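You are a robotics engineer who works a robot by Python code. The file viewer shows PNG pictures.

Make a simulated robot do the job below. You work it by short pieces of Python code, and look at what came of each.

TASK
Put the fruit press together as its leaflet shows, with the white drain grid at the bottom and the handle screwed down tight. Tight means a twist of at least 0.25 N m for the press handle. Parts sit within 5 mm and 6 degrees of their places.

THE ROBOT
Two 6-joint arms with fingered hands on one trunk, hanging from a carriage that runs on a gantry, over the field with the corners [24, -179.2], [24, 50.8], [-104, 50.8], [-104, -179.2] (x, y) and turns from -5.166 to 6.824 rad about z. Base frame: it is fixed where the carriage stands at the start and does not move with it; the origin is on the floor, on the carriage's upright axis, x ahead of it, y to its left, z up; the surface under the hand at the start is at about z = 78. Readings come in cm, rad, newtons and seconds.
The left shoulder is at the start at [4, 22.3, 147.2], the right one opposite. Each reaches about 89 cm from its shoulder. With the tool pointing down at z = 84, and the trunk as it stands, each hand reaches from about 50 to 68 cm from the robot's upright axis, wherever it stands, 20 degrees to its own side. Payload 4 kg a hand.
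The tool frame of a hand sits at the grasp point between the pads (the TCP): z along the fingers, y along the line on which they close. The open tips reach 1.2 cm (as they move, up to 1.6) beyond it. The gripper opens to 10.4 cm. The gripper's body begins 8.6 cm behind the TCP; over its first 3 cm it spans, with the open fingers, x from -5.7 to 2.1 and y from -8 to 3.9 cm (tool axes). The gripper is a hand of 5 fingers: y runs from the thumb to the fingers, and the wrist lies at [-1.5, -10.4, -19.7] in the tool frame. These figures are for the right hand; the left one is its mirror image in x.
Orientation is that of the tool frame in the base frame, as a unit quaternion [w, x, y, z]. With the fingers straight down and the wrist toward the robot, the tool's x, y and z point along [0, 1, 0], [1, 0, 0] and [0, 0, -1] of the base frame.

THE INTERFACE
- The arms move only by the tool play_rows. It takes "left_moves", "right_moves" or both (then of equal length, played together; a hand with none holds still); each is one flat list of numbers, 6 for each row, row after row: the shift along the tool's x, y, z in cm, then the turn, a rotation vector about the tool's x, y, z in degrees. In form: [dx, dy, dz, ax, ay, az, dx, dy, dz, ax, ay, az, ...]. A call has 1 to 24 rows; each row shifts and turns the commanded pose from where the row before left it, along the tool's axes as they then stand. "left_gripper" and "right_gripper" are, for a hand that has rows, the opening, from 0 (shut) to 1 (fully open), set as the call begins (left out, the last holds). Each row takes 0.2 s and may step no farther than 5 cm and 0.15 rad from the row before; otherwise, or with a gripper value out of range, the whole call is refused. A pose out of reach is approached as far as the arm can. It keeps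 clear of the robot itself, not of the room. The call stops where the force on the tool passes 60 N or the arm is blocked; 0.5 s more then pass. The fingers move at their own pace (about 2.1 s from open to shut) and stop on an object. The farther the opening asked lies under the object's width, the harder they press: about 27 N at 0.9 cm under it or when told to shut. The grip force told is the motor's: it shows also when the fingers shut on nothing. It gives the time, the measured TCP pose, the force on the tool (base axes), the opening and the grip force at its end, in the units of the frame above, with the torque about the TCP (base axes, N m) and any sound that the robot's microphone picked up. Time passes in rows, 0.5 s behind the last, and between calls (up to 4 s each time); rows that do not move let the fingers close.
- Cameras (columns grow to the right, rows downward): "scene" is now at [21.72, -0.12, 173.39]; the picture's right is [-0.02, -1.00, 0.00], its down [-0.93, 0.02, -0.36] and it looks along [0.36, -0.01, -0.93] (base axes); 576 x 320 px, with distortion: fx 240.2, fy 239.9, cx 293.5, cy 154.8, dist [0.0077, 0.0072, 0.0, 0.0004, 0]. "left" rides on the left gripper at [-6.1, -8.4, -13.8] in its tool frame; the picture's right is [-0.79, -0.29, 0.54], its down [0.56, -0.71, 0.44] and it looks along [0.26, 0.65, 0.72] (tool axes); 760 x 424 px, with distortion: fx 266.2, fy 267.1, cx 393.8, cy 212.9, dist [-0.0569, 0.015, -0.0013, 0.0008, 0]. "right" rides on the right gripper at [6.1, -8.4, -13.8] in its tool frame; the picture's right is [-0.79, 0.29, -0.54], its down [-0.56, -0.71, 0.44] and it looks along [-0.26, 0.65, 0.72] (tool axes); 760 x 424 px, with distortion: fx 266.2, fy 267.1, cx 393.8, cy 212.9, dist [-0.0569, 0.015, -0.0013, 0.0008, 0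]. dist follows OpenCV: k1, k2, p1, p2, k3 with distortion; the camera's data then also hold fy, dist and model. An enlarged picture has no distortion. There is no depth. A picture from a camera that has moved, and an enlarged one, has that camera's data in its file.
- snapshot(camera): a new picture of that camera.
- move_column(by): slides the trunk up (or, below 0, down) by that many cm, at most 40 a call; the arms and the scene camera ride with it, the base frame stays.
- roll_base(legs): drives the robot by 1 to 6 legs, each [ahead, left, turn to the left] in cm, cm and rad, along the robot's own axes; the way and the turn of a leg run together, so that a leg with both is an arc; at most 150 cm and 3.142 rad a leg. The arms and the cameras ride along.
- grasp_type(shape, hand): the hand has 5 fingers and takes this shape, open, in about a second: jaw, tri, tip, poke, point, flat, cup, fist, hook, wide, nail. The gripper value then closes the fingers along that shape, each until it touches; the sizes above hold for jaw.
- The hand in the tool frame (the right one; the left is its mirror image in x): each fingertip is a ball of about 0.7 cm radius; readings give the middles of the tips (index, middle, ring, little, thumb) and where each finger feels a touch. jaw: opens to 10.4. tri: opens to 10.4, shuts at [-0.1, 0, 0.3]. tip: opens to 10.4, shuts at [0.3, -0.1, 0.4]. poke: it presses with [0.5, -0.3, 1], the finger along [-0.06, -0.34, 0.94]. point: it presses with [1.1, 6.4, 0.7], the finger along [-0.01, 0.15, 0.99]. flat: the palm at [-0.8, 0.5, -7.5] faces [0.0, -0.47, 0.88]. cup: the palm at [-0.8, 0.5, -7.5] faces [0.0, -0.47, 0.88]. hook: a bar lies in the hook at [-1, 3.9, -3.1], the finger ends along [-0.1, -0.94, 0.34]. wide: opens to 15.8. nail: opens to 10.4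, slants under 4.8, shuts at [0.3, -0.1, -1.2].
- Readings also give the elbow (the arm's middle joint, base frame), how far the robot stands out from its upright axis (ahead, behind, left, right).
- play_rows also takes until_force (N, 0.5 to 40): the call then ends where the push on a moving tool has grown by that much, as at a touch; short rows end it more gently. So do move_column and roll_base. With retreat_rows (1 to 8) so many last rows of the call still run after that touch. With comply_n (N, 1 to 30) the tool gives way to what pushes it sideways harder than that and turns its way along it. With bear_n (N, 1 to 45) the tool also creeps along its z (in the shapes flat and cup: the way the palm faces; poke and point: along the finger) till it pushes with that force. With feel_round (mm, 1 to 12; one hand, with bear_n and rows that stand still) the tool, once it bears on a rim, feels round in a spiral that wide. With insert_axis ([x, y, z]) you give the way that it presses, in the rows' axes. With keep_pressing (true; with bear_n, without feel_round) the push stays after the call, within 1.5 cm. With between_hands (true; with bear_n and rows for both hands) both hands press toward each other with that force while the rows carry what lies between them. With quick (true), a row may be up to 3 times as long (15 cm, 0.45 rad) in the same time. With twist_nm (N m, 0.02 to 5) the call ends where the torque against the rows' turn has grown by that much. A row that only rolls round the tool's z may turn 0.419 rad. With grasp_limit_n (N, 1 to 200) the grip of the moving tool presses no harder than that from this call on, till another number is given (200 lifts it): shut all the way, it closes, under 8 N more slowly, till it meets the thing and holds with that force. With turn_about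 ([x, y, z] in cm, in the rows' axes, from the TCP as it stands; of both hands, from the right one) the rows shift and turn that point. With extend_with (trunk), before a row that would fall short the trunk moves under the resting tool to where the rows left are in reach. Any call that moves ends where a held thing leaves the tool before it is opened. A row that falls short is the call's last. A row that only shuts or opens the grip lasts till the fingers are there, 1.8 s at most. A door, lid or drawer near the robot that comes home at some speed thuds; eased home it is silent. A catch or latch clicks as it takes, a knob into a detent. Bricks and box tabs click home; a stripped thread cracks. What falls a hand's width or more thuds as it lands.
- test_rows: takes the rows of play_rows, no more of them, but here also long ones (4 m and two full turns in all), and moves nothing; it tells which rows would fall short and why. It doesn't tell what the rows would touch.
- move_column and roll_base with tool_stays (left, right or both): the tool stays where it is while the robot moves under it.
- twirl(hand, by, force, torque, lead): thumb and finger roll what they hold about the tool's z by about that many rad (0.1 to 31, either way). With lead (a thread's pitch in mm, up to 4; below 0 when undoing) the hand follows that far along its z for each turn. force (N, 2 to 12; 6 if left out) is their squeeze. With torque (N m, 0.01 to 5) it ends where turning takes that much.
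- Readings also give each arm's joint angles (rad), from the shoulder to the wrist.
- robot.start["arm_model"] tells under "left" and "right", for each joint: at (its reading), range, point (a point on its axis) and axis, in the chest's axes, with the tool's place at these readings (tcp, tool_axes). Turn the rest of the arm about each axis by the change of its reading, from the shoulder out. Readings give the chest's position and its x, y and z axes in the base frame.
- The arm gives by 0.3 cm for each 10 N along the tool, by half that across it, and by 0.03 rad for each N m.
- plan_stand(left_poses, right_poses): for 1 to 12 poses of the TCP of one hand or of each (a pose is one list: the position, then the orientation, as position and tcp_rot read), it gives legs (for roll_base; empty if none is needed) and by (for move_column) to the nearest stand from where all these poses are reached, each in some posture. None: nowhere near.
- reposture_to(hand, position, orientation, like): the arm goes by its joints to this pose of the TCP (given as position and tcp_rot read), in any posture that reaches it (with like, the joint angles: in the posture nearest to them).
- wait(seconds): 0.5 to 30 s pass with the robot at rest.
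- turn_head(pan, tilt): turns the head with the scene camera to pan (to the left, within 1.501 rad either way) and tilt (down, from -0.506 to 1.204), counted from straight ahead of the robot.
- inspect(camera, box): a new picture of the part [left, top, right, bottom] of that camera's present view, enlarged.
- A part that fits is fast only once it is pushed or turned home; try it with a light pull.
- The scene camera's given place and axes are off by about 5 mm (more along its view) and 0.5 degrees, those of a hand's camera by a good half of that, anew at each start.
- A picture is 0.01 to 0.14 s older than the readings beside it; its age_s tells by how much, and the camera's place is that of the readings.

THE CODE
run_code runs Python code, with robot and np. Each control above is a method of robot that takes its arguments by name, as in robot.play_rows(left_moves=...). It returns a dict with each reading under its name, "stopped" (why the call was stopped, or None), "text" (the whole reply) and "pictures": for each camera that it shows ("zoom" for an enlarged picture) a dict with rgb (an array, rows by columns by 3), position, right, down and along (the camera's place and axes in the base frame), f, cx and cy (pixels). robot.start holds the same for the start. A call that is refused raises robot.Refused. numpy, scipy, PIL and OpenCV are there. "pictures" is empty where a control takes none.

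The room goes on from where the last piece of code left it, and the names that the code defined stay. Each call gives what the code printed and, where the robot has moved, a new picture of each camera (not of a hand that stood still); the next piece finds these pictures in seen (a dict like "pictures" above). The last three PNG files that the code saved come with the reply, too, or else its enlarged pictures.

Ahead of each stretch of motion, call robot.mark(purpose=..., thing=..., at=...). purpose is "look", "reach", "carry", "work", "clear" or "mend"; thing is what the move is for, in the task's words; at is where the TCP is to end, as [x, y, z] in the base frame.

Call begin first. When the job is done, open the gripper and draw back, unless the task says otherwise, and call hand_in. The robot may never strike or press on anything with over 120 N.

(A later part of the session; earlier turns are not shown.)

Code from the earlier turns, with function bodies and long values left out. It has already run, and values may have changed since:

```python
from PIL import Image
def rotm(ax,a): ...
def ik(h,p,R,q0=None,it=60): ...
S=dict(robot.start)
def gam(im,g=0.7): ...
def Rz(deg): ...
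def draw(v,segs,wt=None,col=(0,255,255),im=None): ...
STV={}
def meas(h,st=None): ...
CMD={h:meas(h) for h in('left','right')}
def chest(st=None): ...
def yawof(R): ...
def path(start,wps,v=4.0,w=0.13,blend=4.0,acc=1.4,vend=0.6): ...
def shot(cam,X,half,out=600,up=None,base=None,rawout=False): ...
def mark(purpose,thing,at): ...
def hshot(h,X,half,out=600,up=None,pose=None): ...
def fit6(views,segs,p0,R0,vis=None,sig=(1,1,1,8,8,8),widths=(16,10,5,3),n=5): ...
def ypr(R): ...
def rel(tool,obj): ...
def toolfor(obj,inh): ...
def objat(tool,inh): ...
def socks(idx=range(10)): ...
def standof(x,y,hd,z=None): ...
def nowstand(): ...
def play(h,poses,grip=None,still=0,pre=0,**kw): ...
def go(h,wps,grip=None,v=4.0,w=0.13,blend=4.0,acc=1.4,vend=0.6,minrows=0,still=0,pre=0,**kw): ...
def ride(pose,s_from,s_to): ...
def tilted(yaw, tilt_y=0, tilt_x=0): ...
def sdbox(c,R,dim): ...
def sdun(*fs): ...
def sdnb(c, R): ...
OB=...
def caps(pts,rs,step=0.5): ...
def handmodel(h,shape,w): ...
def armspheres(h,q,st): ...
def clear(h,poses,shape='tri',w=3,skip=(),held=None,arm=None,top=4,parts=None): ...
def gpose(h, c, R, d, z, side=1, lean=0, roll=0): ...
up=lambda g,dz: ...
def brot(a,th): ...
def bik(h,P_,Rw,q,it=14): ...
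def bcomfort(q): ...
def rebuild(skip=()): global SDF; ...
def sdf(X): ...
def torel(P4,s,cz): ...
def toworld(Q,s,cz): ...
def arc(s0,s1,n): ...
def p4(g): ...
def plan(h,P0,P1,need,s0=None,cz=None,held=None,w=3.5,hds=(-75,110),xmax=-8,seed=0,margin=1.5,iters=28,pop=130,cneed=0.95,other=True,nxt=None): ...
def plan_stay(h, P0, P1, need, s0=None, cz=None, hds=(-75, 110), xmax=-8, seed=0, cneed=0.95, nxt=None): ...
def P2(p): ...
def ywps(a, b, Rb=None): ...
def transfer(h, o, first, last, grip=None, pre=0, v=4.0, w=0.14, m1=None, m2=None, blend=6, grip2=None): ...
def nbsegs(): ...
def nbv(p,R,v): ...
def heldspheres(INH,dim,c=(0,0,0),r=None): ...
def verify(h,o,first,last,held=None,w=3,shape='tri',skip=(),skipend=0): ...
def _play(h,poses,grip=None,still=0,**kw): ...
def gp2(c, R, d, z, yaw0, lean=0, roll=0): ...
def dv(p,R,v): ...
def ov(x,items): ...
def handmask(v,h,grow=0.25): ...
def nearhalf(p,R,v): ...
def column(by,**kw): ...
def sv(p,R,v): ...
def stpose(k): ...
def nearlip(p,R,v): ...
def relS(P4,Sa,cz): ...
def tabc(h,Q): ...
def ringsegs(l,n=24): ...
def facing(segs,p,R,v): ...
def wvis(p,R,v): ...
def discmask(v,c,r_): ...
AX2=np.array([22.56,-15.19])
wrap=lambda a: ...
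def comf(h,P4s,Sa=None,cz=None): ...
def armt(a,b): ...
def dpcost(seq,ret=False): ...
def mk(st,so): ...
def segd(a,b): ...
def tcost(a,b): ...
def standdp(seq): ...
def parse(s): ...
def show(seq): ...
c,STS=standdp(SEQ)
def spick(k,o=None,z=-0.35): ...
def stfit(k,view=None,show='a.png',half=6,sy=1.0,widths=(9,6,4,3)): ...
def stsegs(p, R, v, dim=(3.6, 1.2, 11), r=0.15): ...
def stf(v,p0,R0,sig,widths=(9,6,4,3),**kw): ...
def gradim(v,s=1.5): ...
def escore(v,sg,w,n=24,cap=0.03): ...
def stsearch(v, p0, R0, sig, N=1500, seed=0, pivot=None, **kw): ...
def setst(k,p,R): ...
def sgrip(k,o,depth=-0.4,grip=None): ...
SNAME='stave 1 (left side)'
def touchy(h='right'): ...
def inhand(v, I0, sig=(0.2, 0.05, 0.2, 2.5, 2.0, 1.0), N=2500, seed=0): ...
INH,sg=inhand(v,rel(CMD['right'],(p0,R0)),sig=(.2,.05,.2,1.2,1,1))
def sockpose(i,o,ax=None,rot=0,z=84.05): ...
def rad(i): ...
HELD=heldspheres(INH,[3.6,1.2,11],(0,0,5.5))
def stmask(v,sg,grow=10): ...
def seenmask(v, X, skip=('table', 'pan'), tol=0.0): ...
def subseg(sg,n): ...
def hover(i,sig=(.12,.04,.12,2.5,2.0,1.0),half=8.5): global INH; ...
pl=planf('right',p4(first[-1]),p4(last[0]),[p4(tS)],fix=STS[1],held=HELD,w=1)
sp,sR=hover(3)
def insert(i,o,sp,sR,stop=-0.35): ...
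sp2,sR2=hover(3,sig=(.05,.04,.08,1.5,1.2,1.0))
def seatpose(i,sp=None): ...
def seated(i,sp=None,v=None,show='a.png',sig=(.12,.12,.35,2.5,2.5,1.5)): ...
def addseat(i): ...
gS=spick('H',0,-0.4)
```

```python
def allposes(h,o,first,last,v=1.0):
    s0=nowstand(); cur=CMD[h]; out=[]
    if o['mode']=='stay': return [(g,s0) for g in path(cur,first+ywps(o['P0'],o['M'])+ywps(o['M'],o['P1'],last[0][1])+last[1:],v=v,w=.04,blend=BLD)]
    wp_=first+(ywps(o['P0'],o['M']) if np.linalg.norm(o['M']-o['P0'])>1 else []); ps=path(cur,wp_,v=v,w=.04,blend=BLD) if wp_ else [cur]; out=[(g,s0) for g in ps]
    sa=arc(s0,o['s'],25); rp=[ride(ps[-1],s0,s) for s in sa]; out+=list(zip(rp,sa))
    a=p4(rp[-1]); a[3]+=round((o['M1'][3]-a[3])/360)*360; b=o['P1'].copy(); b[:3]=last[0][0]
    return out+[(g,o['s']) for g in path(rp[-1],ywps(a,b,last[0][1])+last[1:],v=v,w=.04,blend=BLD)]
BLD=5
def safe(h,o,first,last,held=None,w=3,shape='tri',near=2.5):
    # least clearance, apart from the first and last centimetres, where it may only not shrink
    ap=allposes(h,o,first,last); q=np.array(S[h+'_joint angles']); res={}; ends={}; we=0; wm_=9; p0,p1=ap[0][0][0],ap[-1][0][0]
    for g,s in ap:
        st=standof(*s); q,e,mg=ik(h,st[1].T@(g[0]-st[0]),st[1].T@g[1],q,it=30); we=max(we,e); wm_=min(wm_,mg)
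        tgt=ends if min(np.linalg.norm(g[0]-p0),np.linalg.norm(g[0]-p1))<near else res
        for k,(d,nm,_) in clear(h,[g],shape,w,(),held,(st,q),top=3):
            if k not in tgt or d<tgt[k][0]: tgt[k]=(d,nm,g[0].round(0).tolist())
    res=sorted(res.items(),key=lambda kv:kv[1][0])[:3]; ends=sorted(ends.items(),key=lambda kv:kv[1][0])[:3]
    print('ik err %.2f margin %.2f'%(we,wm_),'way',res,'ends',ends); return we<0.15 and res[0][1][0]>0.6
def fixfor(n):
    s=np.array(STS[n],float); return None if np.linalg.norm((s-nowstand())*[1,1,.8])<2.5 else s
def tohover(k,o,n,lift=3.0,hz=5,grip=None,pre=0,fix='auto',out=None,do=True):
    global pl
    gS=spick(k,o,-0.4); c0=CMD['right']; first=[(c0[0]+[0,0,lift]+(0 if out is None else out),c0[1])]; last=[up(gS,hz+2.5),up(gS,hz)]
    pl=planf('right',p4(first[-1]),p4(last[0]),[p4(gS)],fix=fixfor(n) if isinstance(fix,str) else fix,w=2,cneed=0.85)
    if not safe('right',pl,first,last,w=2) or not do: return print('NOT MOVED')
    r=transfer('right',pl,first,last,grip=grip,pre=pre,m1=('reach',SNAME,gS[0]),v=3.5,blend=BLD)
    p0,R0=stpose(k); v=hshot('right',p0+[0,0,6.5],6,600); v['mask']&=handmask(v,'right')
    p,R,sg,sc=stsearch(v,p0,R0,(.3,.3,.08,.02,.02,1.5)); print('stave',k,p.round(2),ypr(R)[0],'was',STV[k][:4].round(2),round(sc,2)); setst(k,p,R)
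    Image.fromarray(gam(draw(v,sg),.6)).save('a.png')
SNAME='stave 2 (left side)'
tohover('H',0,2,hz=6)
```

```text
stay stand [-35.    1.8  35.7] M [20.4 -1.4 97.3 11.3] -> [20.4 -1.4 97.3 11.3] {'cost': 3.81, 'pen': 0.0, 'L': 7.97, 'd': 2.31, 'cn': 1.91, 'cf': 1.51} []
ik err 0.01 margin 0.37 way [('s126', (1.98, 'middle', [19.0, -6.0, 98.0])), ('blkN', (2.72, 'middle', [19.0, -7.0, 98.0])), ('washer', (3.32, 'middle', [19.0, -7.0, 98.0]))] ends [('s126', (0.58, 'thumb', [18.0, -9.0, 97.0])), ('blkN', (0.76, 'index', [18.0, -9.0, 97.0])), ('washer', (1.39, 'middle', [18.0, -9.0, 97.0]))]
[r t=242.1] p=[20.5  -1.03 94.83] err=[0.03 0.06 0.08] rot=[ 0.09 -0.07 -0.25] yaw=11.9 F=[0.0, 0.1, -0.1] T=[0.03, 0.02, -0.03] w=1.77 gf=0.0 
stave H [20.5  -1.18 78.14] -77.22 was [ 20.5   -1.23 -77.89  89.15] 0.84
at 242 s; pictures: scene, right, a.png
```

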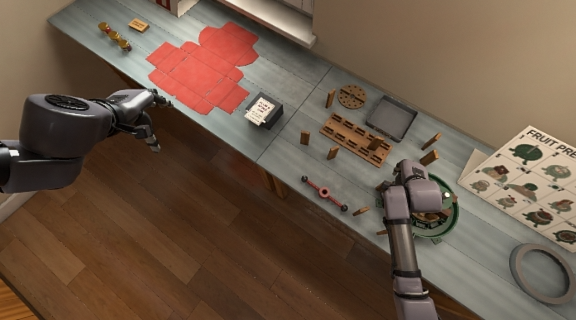

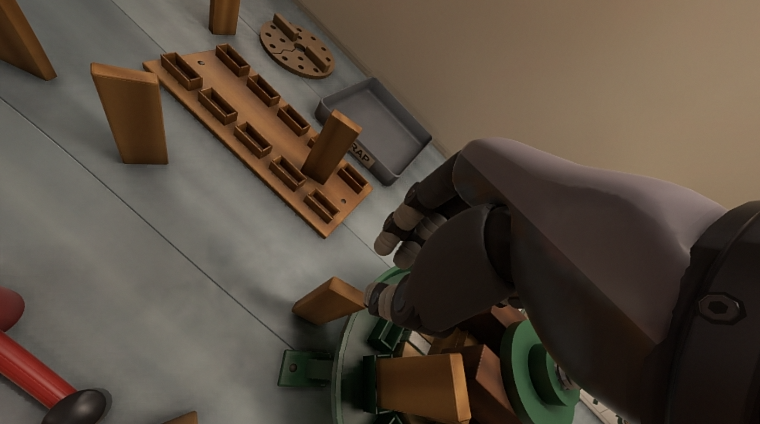

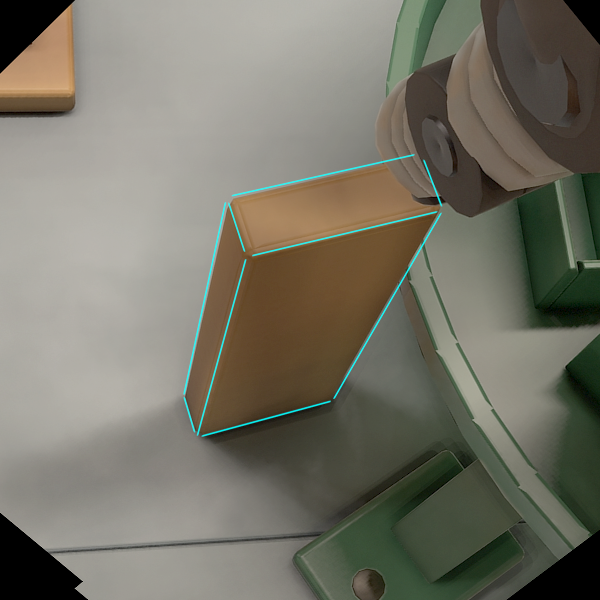

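```python
seated(3,None,show='b.png')
def sgrip(k,o,depth=-0.4,grip=0.27):
    global INH,HELD
    g=spick(k,o,depth); mark('reach',SNAME,g[0])
    r=go('right',[up(g,2.6),g],grip=grip,v=1.6,blend=1.5,vend=0.35)
    r=play('right',[],grip=0.0,still=1,grasp_limit_n=14)
    p0,R0=stpose(k); v=hshot('right',p0+[0,0,6.5],6,600); v['mask']&=handmask(v,'right')
    INH,sg=inhand(v,rel(CMD['right'],(p0,R0)),sig=(.2,.05,.15,1.2,1,1)); Image.fromarray(gam(draw(v,sg),.6)).save('a.png')
    del OB['st'+k]; rebuild(); HELD=heldspheres(INH,[3.6,1.2,11],(0,0,5.5))
sgrip('H',0)
def tosock(i,o,n,lift=9.5,hz=4.2,ro=3.0,fix='auto',do=True,via=None):
    global pl,sp,sR
    tS=toolfor(sockpose(i,o),INH); c0=CMD['right']; first=[up(c0,lift)]+(via or []); last=[(tS[0]+ro*rad(i)+[0,0,hz],tS[1]),(tS[0]+0.1*rad(i)+[0,0,3.3],tS[1])]
    pl=planf('right',p4(first[-1]),p4(last[0]),[p4(tS)],fix=fixfor(n) if isinstance(fix,str) else fix,held=HELD,w=1,cneed=0.85)
    if not safe('right',pl,first,last,held=HELD,w=1) or not do: return print('NOT MOVED')
    r=transfer('right',pl,first,last,m1=('carry',SNAME,tS[0]),v=3.5,blend=BLD)
    sp,sR=hover(i)
tosock(4,1,3,do=False)
```

```text
socket 126 top: radial -0.26 tang -0.02 z 94.66 tilt 1.5 0.64
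[r t=243.5] p=[20.39 -1.02 88.74] err=[-0.07  0.01 -0.  ] rot=[0.   0.   0.04] yaw=12.8 F=[0.4, 0.0, -0.5] T=[0.0, 0.01, 0.02] w=2.73 gf=0.1 
[r t=244.8] p=[20.36 -1.04 88.74] err=[-0.07 -0.01 -0.  ] rot=[0.   0.   0.02] yaw=12.8 F=[0.1, 0.8, 0.0] T=[-0.01, 0.04, -0.03] w=0.92 gf=13.8 touch [[0.55, 0.44, 0.31], [-1.01, 0.34, 0.35], None, None, [0.02, -0.87, 0.28]]
in hand: foot [-0.03  0.04 10.59] top [-0.11 -0.24 -0.4 ] turn [-1.5  0.4 -0.2] score 0.55
stay stand [-35.    1.8  35.7] M [14.3 -6.7 99.  -6.5] -> [14.3 -6.7 99.  -6.5] {'cost': 3.83, 'pen': 0.0, 'L': 13.79, 'd': 1.51, 'cn': 1.75, 'cf': 1.75} []
ik err 0.00 margin 0.41 way [('pan', (0.27, 'HELD', [20.0, -1.0, 93.0])), ('s126', (1.3, 'HELD', [15.0, -7.0, 99.0])), ('spout', (2.74, 'HELD', [13.0, -11.0, 99.0]))] ends [('pan', (0.25, 'HELD', [20.0, -1.0, 90.0])), ('table', (0.8, 'HELD', [20.0, -1.0, 90.0])), ('plates', (1.09, 'HELD', [15.0, -13.0, 98.0]))]
NOT MOVED
at 245 s; pictures: scene, right, b.png, a.png
```

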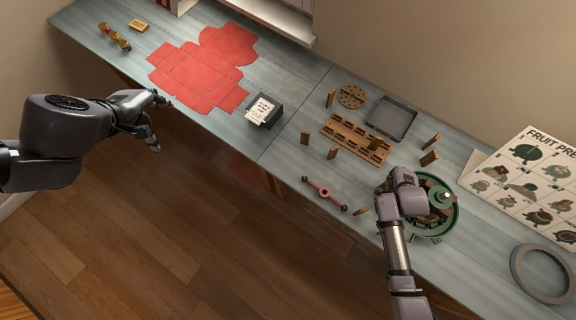

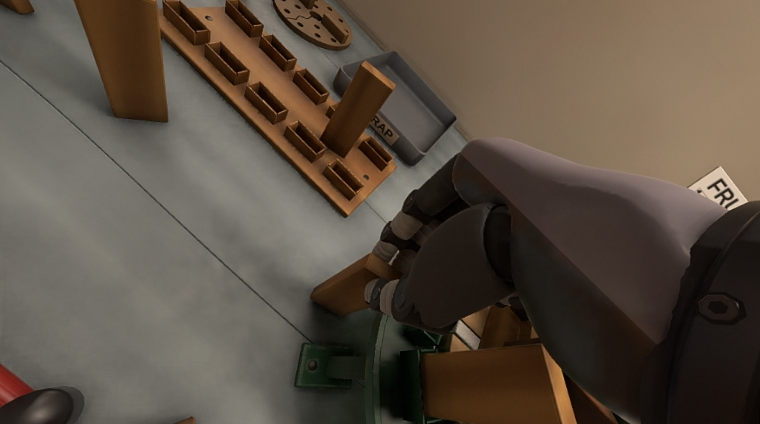

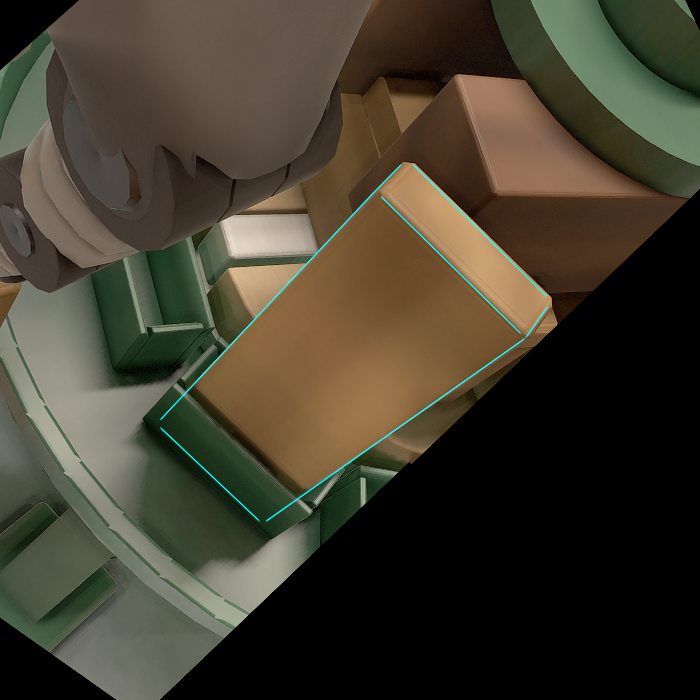

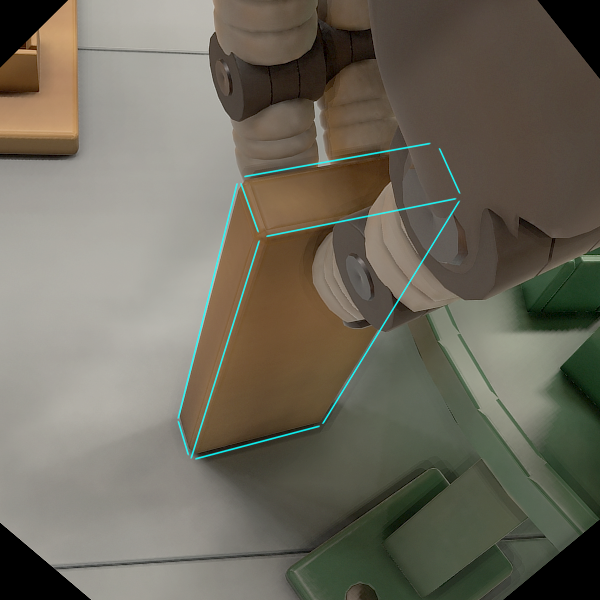

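```python
def tosock(i,o,n,lift=9.5,hz=4.2,ro=3.0,fix='auto',do=True,first=None):
    global pl,sp,sR
    tS=toolfor(sockpose(i,o),INH); c0=CMD['right']; first=first or [up(c0,lift)]; last=[(tS[0]+ro*rad(i)+[0,0,hz],tS[1]),(tS[0]+0.1*rad(i)+[0,0,3.3],tS[1])]
    pl=planf('right',p4(first[-1]),p4(last[0]),[p4(tS)],fix=fixfor(n) if isinstance(fix,str) else fix,held=HELD,w=1,cneed=0.85,margin=1.9)
    if not safe('right',pl,first,last,held=HELD,w=1) or not do: return print('NOT MOVED')
    r=transfer('right',pl,first,last,m1=('carry',SNAME,tS[0]),v=3.5,blend=BLD)
    sp,sR=hover(i)
c0=CMD['right']
tosock(4,1,3,first=[(c0[0]+[-0.2,0.9,3],c0[1]),(c0[0]+[-1.0,0.7,9.8],c0[1])])
```

```text
stay stand [-35.    1.8  35.7] M [13.7 -6.8 99.  -7. ] -> [13.7 -6.8 99.  -7. ] {'cost': 3.83, 'pen': 0.0, 'L': 13.79, 'd': 1.9, 'cn': 1.75, 'cf': 1.74} []
ik err 0.01 margin 0.41 way [('pan', (1.09, 'HELD', [20.0, -0.0, 92.0])), ('s126', (1.73, 'HELD', [14.0, -7.0, 99.0])), ('spout', (2.69, 'HELD', [13.0, -11.0, 99.0]))] ends [('pan', (0.51, 'HELD', [20.0, -1.0, 90.0])), ('table', (0.74, 'HELD', [20.0, -1.0, 90.0])), ('plates', (1.09, 'HELD', [15.0, -13.0, 98.0]))]
[r t=247.3] p=[ 15.22 -12.53  97.91] err=[ 0.06  0.14 -0.03] rot=[-0.26 -0.08  0.22] yaw=-17.9 F=[-0.7, -0.6, 0.1] T=[-0.01, 0.01, 0.0] w=0.81 gf=13.7 touch [[0.53, 0.54, 0.34], [-0.97, 0.4, 0.32], None, None, [0.04, -0.74, 0.21]]
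in hand: foot [-0.02 -0.35 10.63] top [-0.14 -0.13 -0.37] turn [ 2.6  0.2 -0.4] score 0.44
base [ 22.72 -15.25   0.05] 0.05  foot off: radial 0.65 tang -0.08 up 3.21 tilt 2.6
at 247 s; pictures: scene, right, a.png
```

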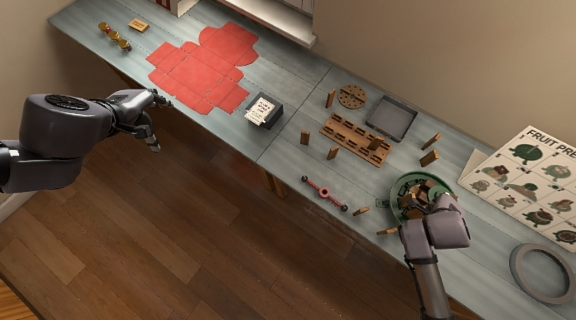

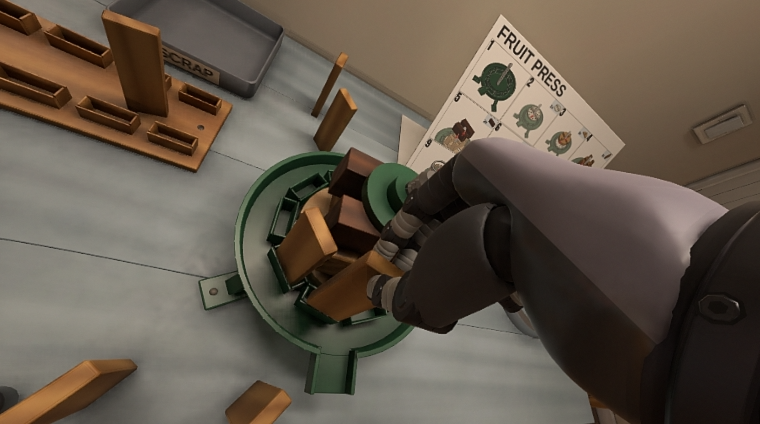

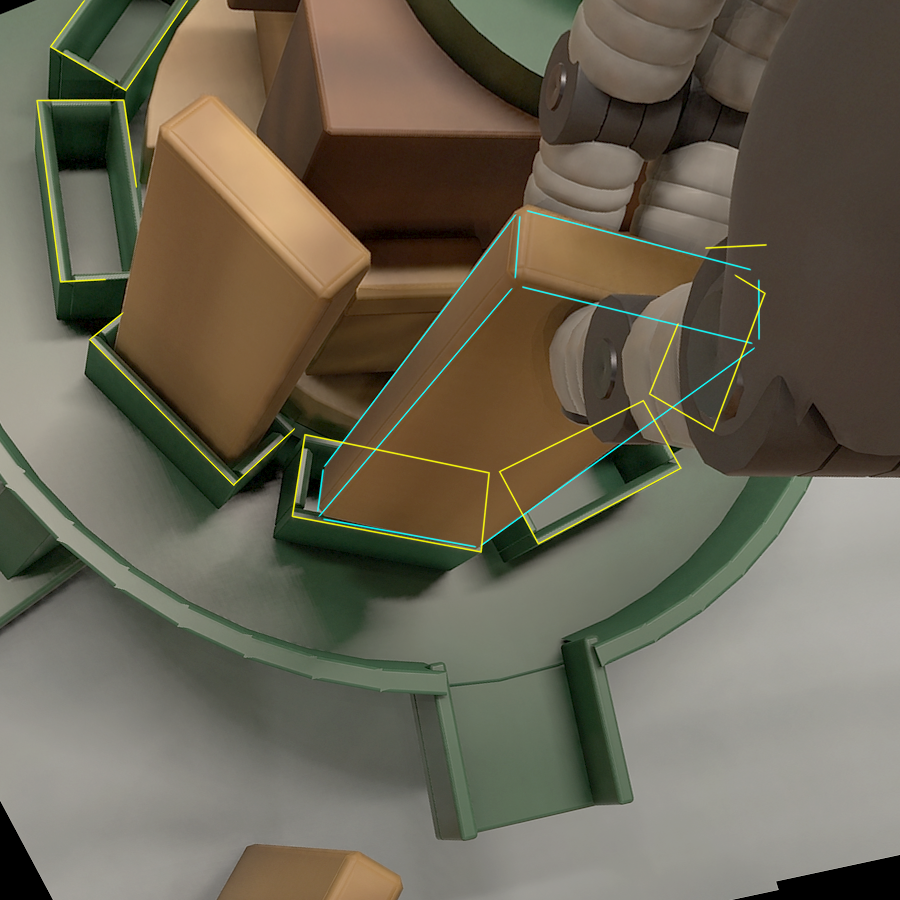

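```python
AX2=np.array([22.66,-15.27])
seated(3,sp,show=None)
tS,r=insert(4,1,sp,sR)
v=hshot('right',seatpose(4,sp)[0]+[0,0,4],7,600); Image.fromarray(gam(v['rgb'],.6)).save('a.png')
```

```text
socket 126 top: radial 0.12 tang 0.01 z 95.15 tilt 1.4 0.83
[r t=249.5] p=[ 15.45 -12.73  94.87] err=[ 0.12 -0.02  0.51] rot=[ 0.11 -0.24  0.11] yaw=-18.4 F=[-0.7, 0.0, 1.6] T=[-0.01, 0.0, 0.04] w=0.81 gf=14.3 STOP: STOP  7 (right hand): the force on the tool changed by as much as was asked touch [[0.59, 0.41, 0.33], [-1.03, 0.42, 0.33], None, None, [0.02, -0.82, 0.29]]
foot [ 15.33 -12.79  84.24] target [ 15.16 -12.8   84.08]
at 249 s; pictures: scene, right, a.png
```

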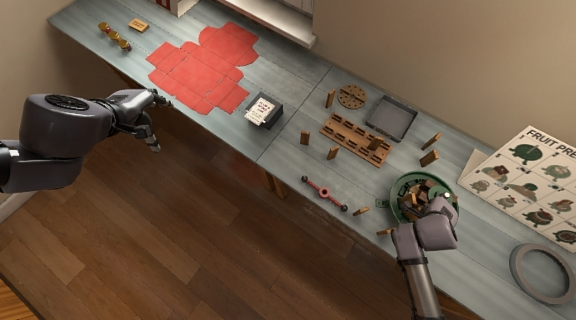

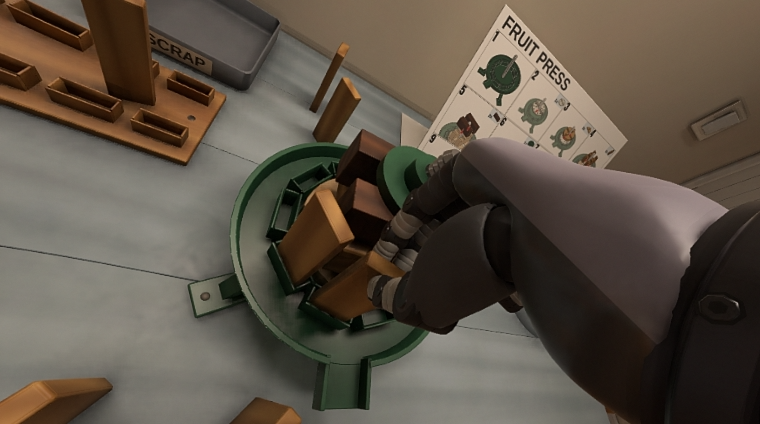

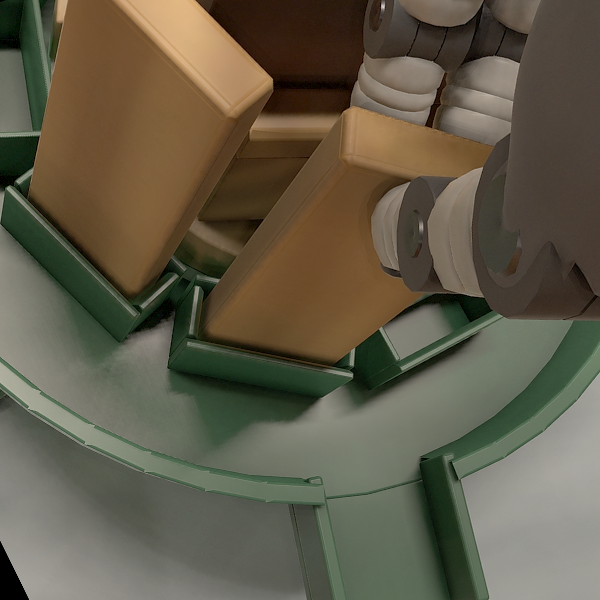

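```python
addseat(4); SNAME='stave 3 (left side)'
tohover('C',0,4,lift=3.5,grip=0.19,pre=2,hz=5.5)
seated(4,None,v=shot('scene',np.r_[AX2+[-6,4],90],8,700),show='b.png')
```

```text
stay stand [-35.    1.8  35.7] M [33.6  9.9 97.8 15.6] -> [33.6  9.9 97.8 15.6] {'cost': 5.13, 'pen': 0.0, 'L': 29.4, 'd': 2.18, 'cn': 1.47, 'cf': 1.82} []
ik err 0.00 margin 0.46 way [('washer', (1.82, 'middle', [16.0, -12.0, 98.0])), ('s162', (1.92, 'thumb', [16.0, -12.0, 98.0])), ('s126', (2.02, 'thumb', [19.0, -9.0, 98.0]))] ends [('s162', (-0.03, 'thumb', [15.0, -13.0, 96.0])), ('washer', (0.74, 'index', [15.0, -13.0, 96.0])), ('blkN', (1.0, 'index', [15.0, -13.0, 96.0]))]
[r t=253.5] p=[33.81  9.96 95.21] err=[-0.05 -0.22 -0.09] rot=[-0.16 -0.02 -0.19] yaw=16.1 F=[-1.4, 0.1, -0.1] T=[0.0, 0.02, -0.02] w=2.12 gf=0.1 
stave C [34.12 10.35 79.15] -72.5 was [ 33.91  10.04 -73.71  90.2 ] 0.79
socket 162 top: radial -0.02 tang -0.13 z 94.95 tilt 0.8 0.73
at 254 s; pictures: scene, right, a.png, b.png
```

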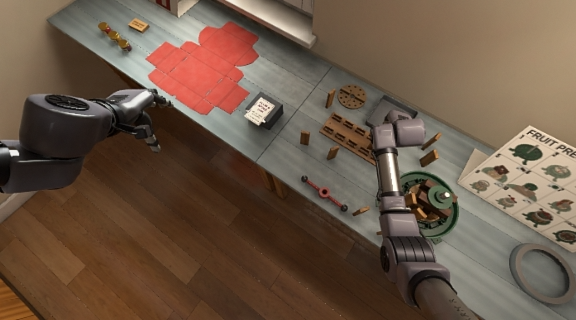

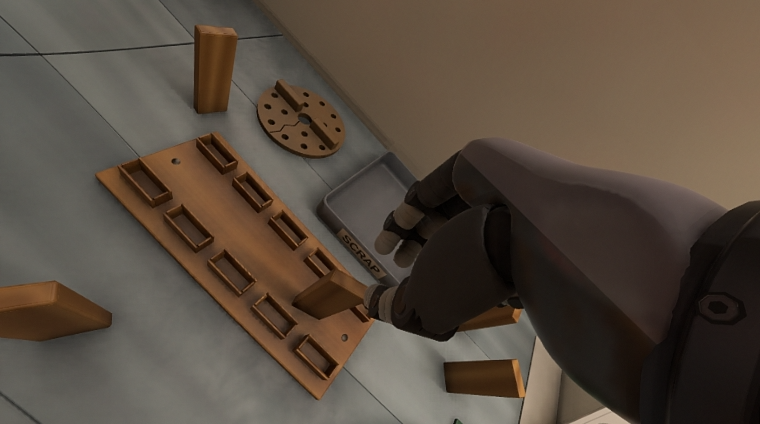

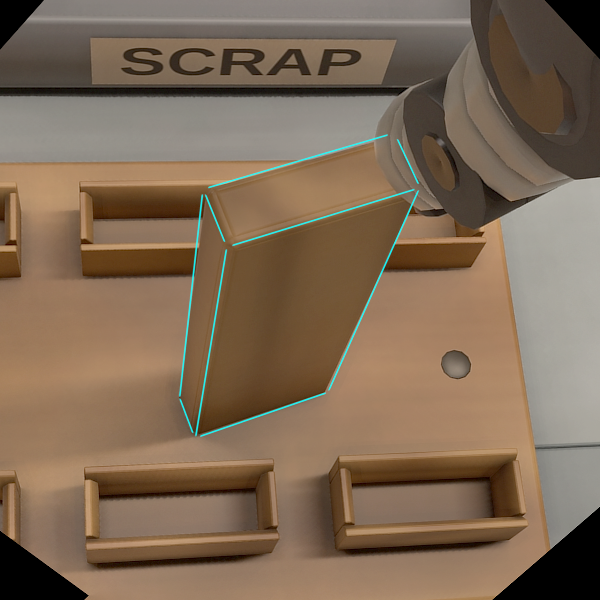

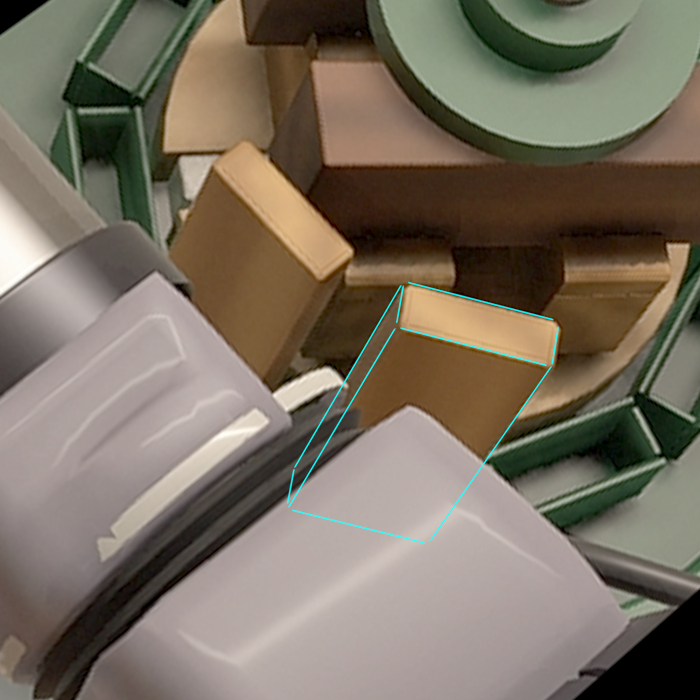

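```python
def settle(I,dy=-0.25):
    p0,R0=I; g=p0+R0[:,2]*((p0[2]-0.38)/-R0[2,2]); top=p0+11*R0[:,2]; a=((p0[1]-top[1])-dy)/11
    D=rotm([1,0,0],a); g2=g.copy(); g2[1]=0.6*g[1]; return g2+D@(p0-g),D@R0
sgrip('C',0); INH=settle(INH); print(INH[0],INH[0]+11*INH[1][:,2]); HELD=heldspheres(INH,[3.6,1.2,11],(0,0,5.5))
tosock(0,0,5,lift=6)
```

```text
[r t=255.0] p=[34.18 10.5  89.58] err=[ 0.1   0.   -0.17] rot=[-0.25  0.04 -0.41] yaw=17.1 F=[-0.2, -0.2, 0.1] T=[-0.03, 0.01, 0.01] w=2.87 gf=0.1 
[r t=256.9] p=[34.02 10.45 89.71] err=[-0.11 -0.05  0.05] rot=[-0.13  0.02 -0.21] yaw=17.1 F=[1.4, 0.1, 0.0] T=[0.0, -0.01, -0.02] w=0.69 gf=14.5 touch [[0.58, 0.36, 0.43], [-1.05, 0.28, 0.42], None, None, [-0.03, -0.78, 0.26]]
in hand: foot [-0.22 -0.33 10.58] top [-0.23 -0.23 -0.42] turn [ 0.6 -0.1  0.1] score 0.57
[-0.223 -0.375 10.582] [-0.235 -0.125 -0.415]
stay stand [-35.    1.8  35.7] M [ 33.2 -11.1  99.1  17.5] -> [ 33.2 -11.1  99.1  17.5] {'cost': 3.85, 'pen': 0.0, 'L': 22.42, 'd': 1.91, 'cn': 1.97, 'cf': 1.8} []
ik err 0.00 margin 0.46 way [('pan', (1.78, 'HELD', [33.0, -7.0, 98.0])), ('rack', (2.0, 'HELD', [34.0, 10.0, 94.0])), ('barL', (3.63, 'HELD', [33.0, -11.0, 99.0]))] ends [('rack', (0.65, 'HELD', [34.0, 10.0, 91.0])), ('pan', (1.18, 'HELD', [30.0, -13.0, 98.0])), ('plates', (1.22, 'HELD', [30.0, -13.0, 98.0]))]
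[r t=259.7] p=[ 30.58 -12.58  97.89] err=[ 0.21 -0.06 -0.05] rot=[0.25 0.12 0.22] yaw=18.0 F=[0.5, 0.3, 0.4] T=[0.0, 0.0, 0.01] w=0.68 gf=13.3 touch [[0.6, 0.41, 0.44], [-0.98, 0.38, 0.42], None, None, [-0.01, -0.73, 0.31]]
in hand: foot [-0.09 -0.33 10.59] top [-0.31 -0.15 -0.4 ] turn [-0.4  1.1 -0.1] score 0.56
base [ 22.59 -15.32  -0.25] 0.26  foot off: radial 0.31 tang 0.10 up 3.51 tilt 1.3
at 260 s; pictures: scene, right, a.png
```

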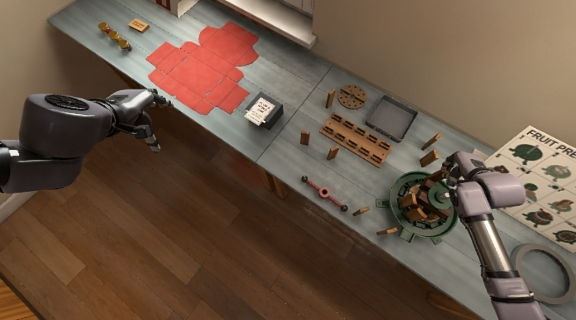

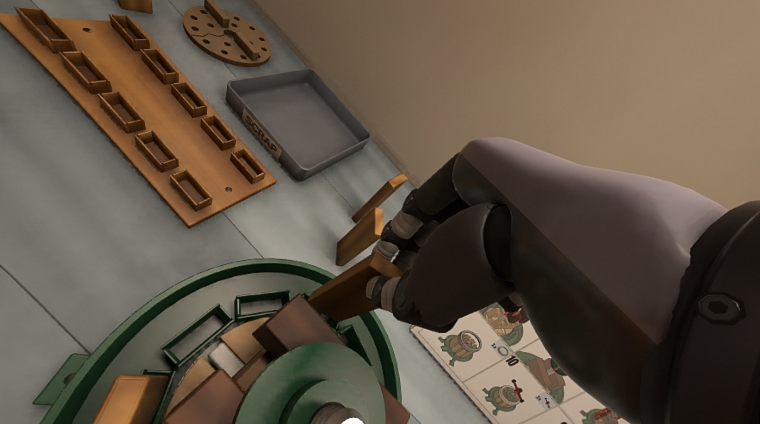

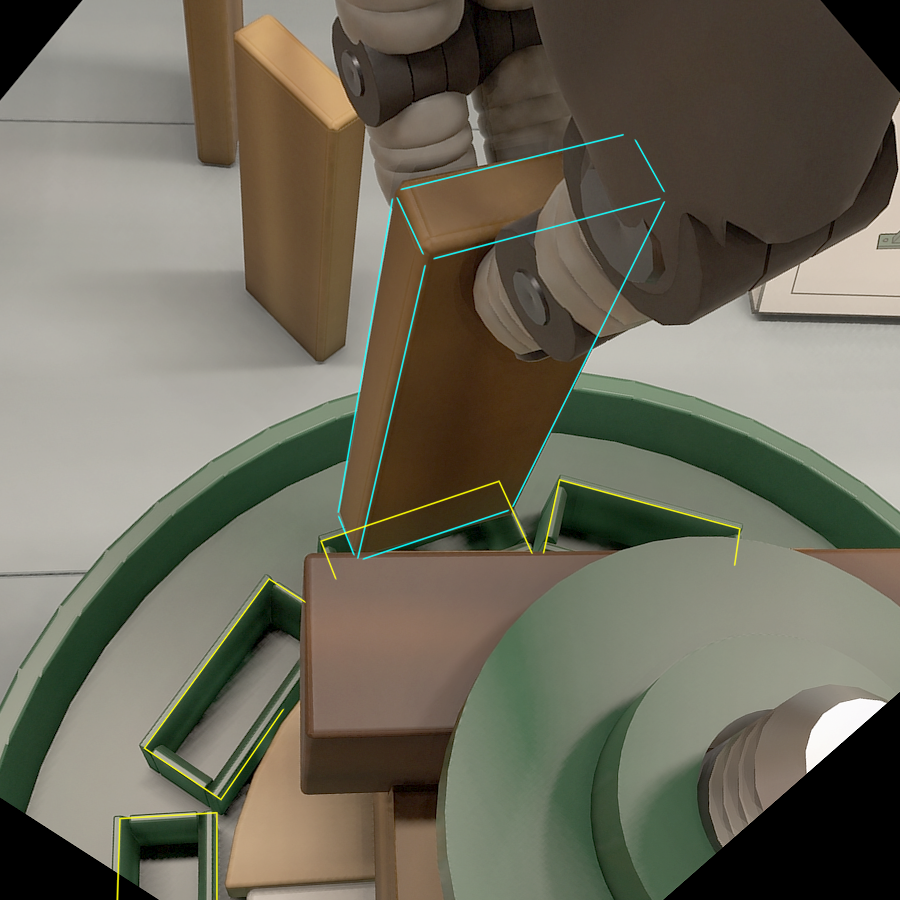

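```python
tS,r=insert(0,0,np.array([22.6,-15.29,0.0]),np.eye(3))
v=hshot('right',seatpose(0,sp)[0]+[0,0,5],7,500); Image.fromarray(gam(v['rgb'],.6)).save('a.png')
```

```text
[r t=261.9] p=[ 30.15 -12.41  94.53] err=[-0.07  0.09  0.24] rot=[0.37 0.05 0.28] yaw=18.0 F=[-0.7, -0.5, 0.6] T=[0.01, 0.02, 0.04] w=0.72 gf=13.3 STOP: STOP  7 (right hand): the force on the tool changed by as much as was asked touch [[0.62, 0.42, 0.28], [-1.05, 0.35, 0.32], None, None, [-0.03, -0.8, 0.29]]
foot [ 30.09 -12.68  83.93] target [ 30.16 -12.83  84.05]
at 262 s; pictures: scene, right, a.png
```

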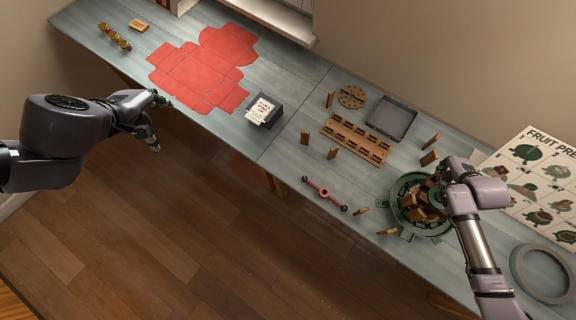

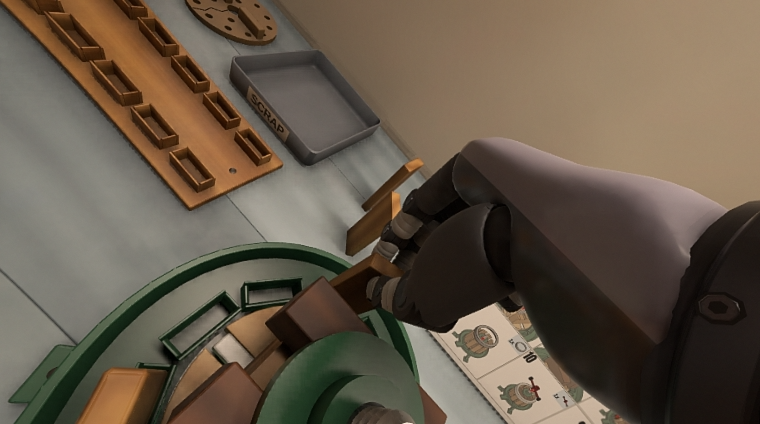

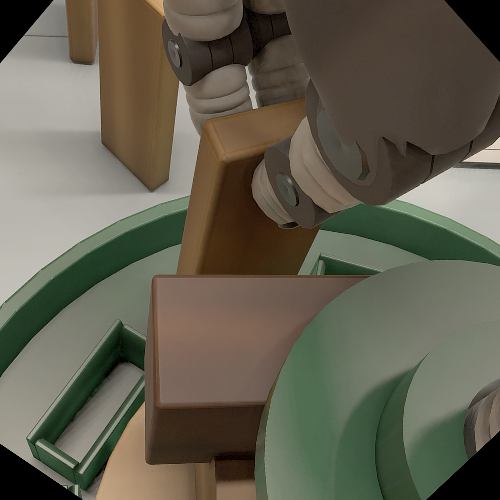

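```python
addseat(0); SNAME='stave 4 (left side)'
tohover('G',1,6,lift=3.2,grip=0.18,pre=2,hz=5.5)
seated(0,None,v=shot('scene',np.r_[AX2+[3,2],91],9,600),show='b.png')
```

```text
stay stand [-35.    1.8  35.7] M [21.1 21.5 96.8 56.6] -> [21.1 21.5 96.8 56.6] {'cost': 6.02, 'pen': 0.0, 'L': 35.6, 'd': 1.79, 'cn': 0.93, 'cf': 0.93} []
ik err 0.00 margin 0.24 way [('s18', (1.52, 'thumb', [30.0, -11.0, 98.0])), ('blkF', (1.93, 'thumb', [29.0, -9.0, 98.0])), ('washer', (2.45, 'thumb', [30.0, -11.0, 98.0]))] ends [('s18', (0.14, 'thumb', [30.0, -12.0, 95.0])), ('washer', (0.8, 'thumb', [30.0, -12.0, 95.0])), ('blkF', (0.89, 'thumb', [30.0, -12.0, 95.0]))]
[r t=266.2] p=[21.09 21.75 94.01] err=[ 0.12 -0.22 -0.24] rot=[-0.47  0.02 -0.27] yaw=57.1 F=[0.4, 0.3, -0.3] T=[0.01, 0.01, -0.01] w=2.0 gf=0.0 
stave G [21.04 22.08 78.14] 147.15 was [ 21.1   21.89 147.38  89.15] 0.81
socket 18 top: radial 0.06 tang 0.02 z 94.90 tilt 0.3 0.89
at 266 s; pictures: scene, right, a.png, b.png
```

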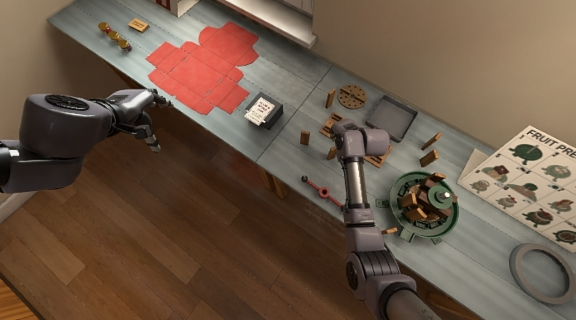

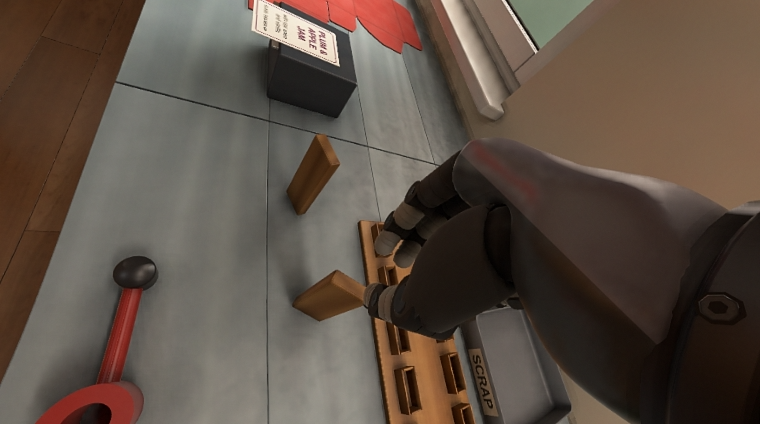

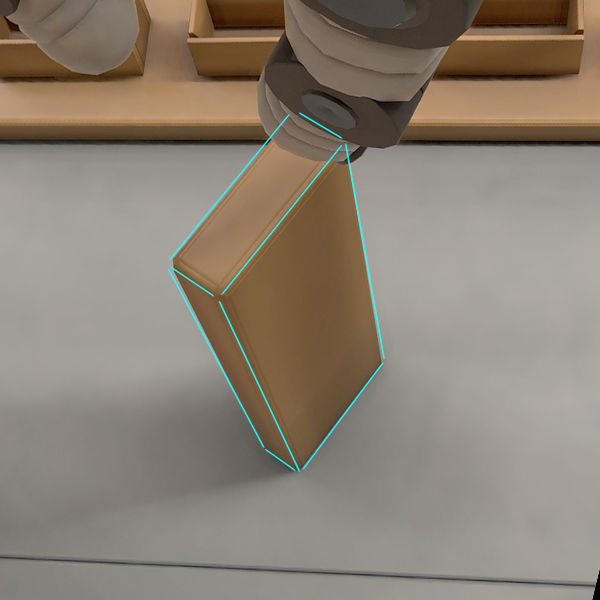

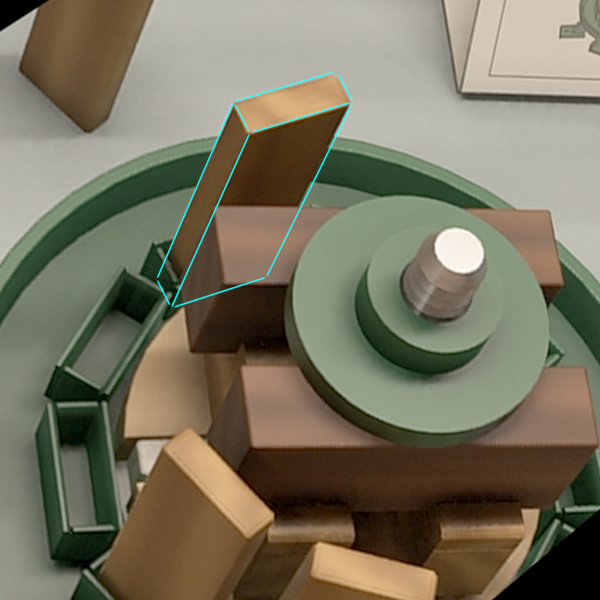

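```python
sgrip('G',1); INH=settle(INH,-0.22); HELD=heldspheres(INH,[3.6,1.2,11],(0,0,5.5))
tosock(2,0,7,lift=4)
```

```text
[r t=267.7] p=[21.19 22.05 88.69] err=[ 0.27 -0.11 -0.05] rot=[-0.11  0.03 -0.03] yaw=57.1 F=[0.2, -0.6, 0.7] T=[0.01, -0.02, 0.0] w=2.78 gf=0.1 
[r t=269.2] p=[21.14 22.02 88.66] err=[ 0.09 -0.08 -0.05] rot=[-0.16  0.05 -0.02] yaw=57.1 F=[0.1, -0.1, 0.2] T=[0.05, -0.02, -0.05] w=0.85 gf=13.0 touch [[0.72, 0.5, 0.37], [-1.01, 0.38, 0.29], None, None, [0.02, -0.76, 0.27]]
in hand: foot [-0.04 -0.13 10.5 ] top [ 0.   -0.15 -0.5 ] turn [ 0.  -0.2  0.2] score 0.57
stay stand [-35.    1.8  35.7] M [22.6 -3.8 98.6 89.5] -> [22.6 -3.8 98.6 89.5] {'cost': 4.79, 'pen': 0.0, 'L': 27.03, 'd': 1.98, 'cn': 1.93, 'cf': 0.99} []
ik err 0.00 margin 0.26 way [('pan', (1.69, 'HELD', [23.0, -2.0, 98.0])), ('s126', (2.87, 'HELD', [23.0, -4.0, 98.0])), ('table', (3.6, 'HELD', [21.0, 21.0, 92.0]))] ends [('table', (0.84, 'HELD', [21.0, 22.0, 90.0])), ('plates', (1.06, 'HELD', [23.0, -7.0, 98.0])), ('pan', (1.18, 'HELD', [23.0, -7.0, 98.0]))]
[r t=272.5] p=[22.76 -6.95 97.73] err=[ 0.1   0.19 -0.12] rot=[-0.11  0.14 -0.25] yaw=89.9 F=[-0.3, 0.5, -0.2] T=[-0.01, 0.02, -0.01] w=0.8 gf=14.1 touch [[0.73, 0.53, 0.47], [-1.02, 0.41, 0.3], None, None, [0.05, -0.82, 0.25]]
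in hand: foot [-0.09 -0.27 10.48] top [-0.02 -0.16 -0.52] turn [-0.6 -0.1  0.3] score 0.54
base [ 22.46 -15.42   0.14] -0.34  foot off: radial 0.35 tang -0.23 up 3.11 tilt 0.5
at 273 s; pictures: scene, right, a.png
```

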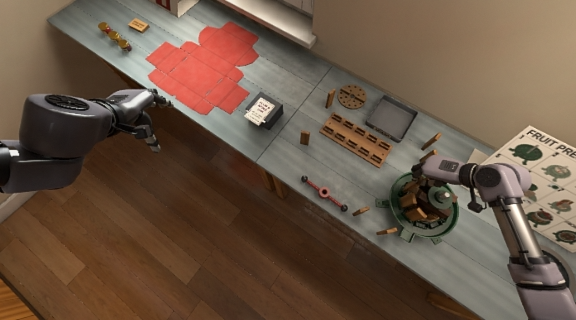

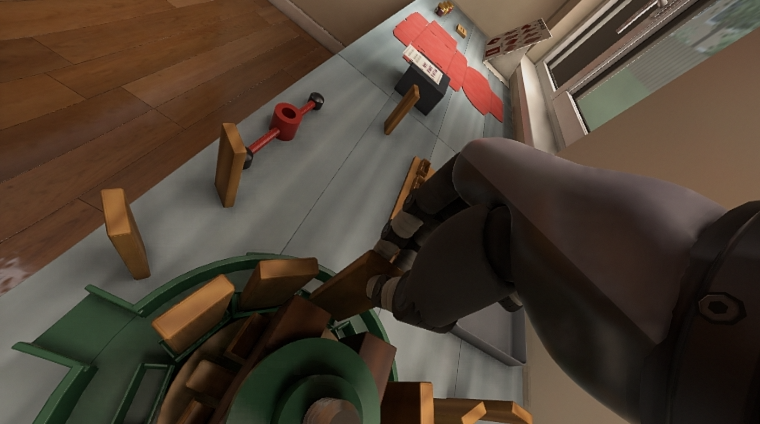

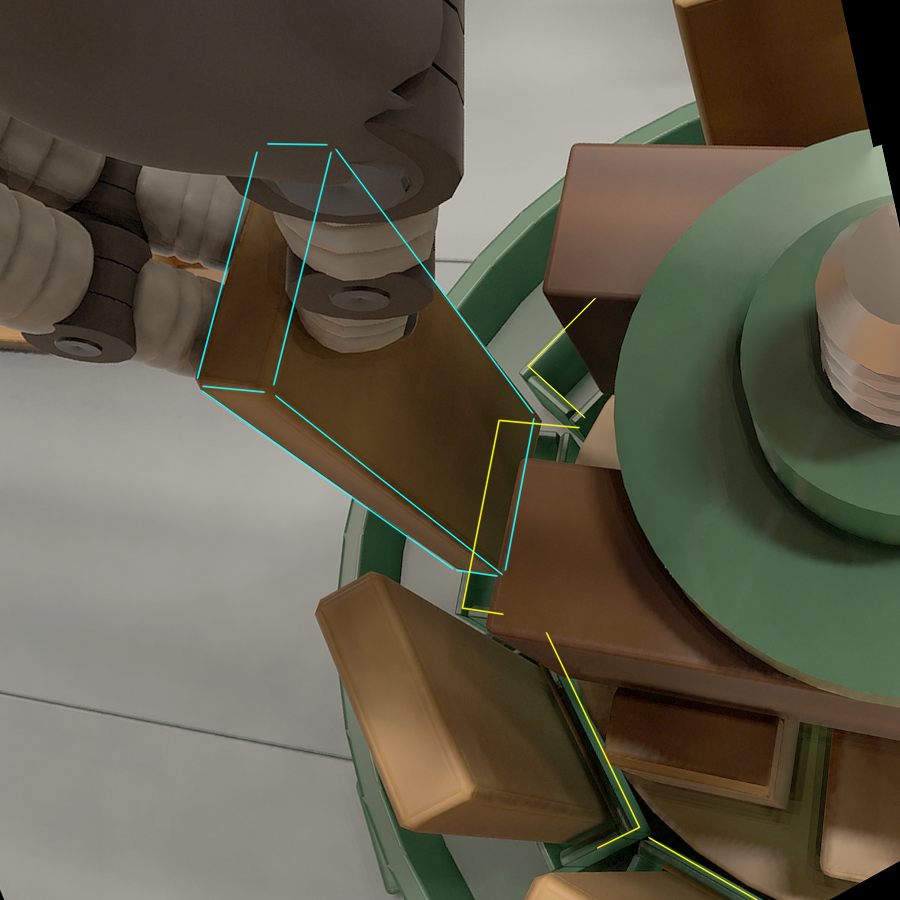

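```python
def widebase(show='a.png'):
    o=objat(CMD['right'],INH); v=hshot('right',np.r_[AX2,86],13.5,1100); v['mask']&=handmask(v,'right')
    sg,_=stsegs(o[0],o[1],v); v['mask']&=stmask(v,sg@o[1].T+o[0])
    SK_=subseg(socks(),2); SK_=SK_[seenmask(v,SK_.mean(1)+np.r_[AX2,0])]
    sp,sR=fit6([v],SK_,np.r_[AX2,0],np.eye(3),sig=(1,1,.1,.001,.001,.3),widths=(12,8,5,3)); print('wide base',sp.round(2),ypr(sR)[0])
    if show: Image.fromarray(gam(draw(v,SK_@sR.T+sp,col=(255,255,0)),.6)).resize((800,800)).save(show)
    return sp,sR
def sceneoff(i,show='b.png'):
    o=objat(CMD['right'],INH); v=shot('scene',seatpose(i)[0]+[0,0,5],9,800); v['mask']&=handmask(v,'right')
    SK_=subseg(socks(),2); SK_=SK_[seenmask(v,SK_.mean(1)+np.r_[AX2,0])]; sg,_=stsegs(o[0],o[1],v); vb=dict(v); vb['mask']=v['mask']&stmask(v,sg@o[1].T+o[0])
    s_,R_=fit6([vb],SK_,np.r_[AX2,0],np.eye(3),sig=(1,1,.01,.001,.001,.3),widths=(12,8,5,3))
    p,R,sg,sc=stsearch(v,o[0],o[1],(.25,.25,.02,.5,.5,.5)); d=p-(s_+R_@(7.95*rad(i)+[0,0,84.05]))
    print('scene: base',s_.round(2),'foot off: radial %.2f tang %.2f'%(d@rad(i),np.cross(rad(i),d)[2]),round(sc,2))
    Image.fromarray(gam(draw(v,SK_@R_.T+s_,col=(255,255,0),im=draw(v,sg)),.6)).save(show)
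spw,sRw=widebase(); sceneoff(2); print(objat(CMD['right'],INH)[0])
```

```text
wide base [ 22.58 -15.24   0.13] -0.36
scene: base [ 22.67 -15.36  -0.  ] foot off: radial 0.57 tang -0.22 0.54
[22.745 -7.114 87.302]
at 273 s; pictures: a.png, b.png
```

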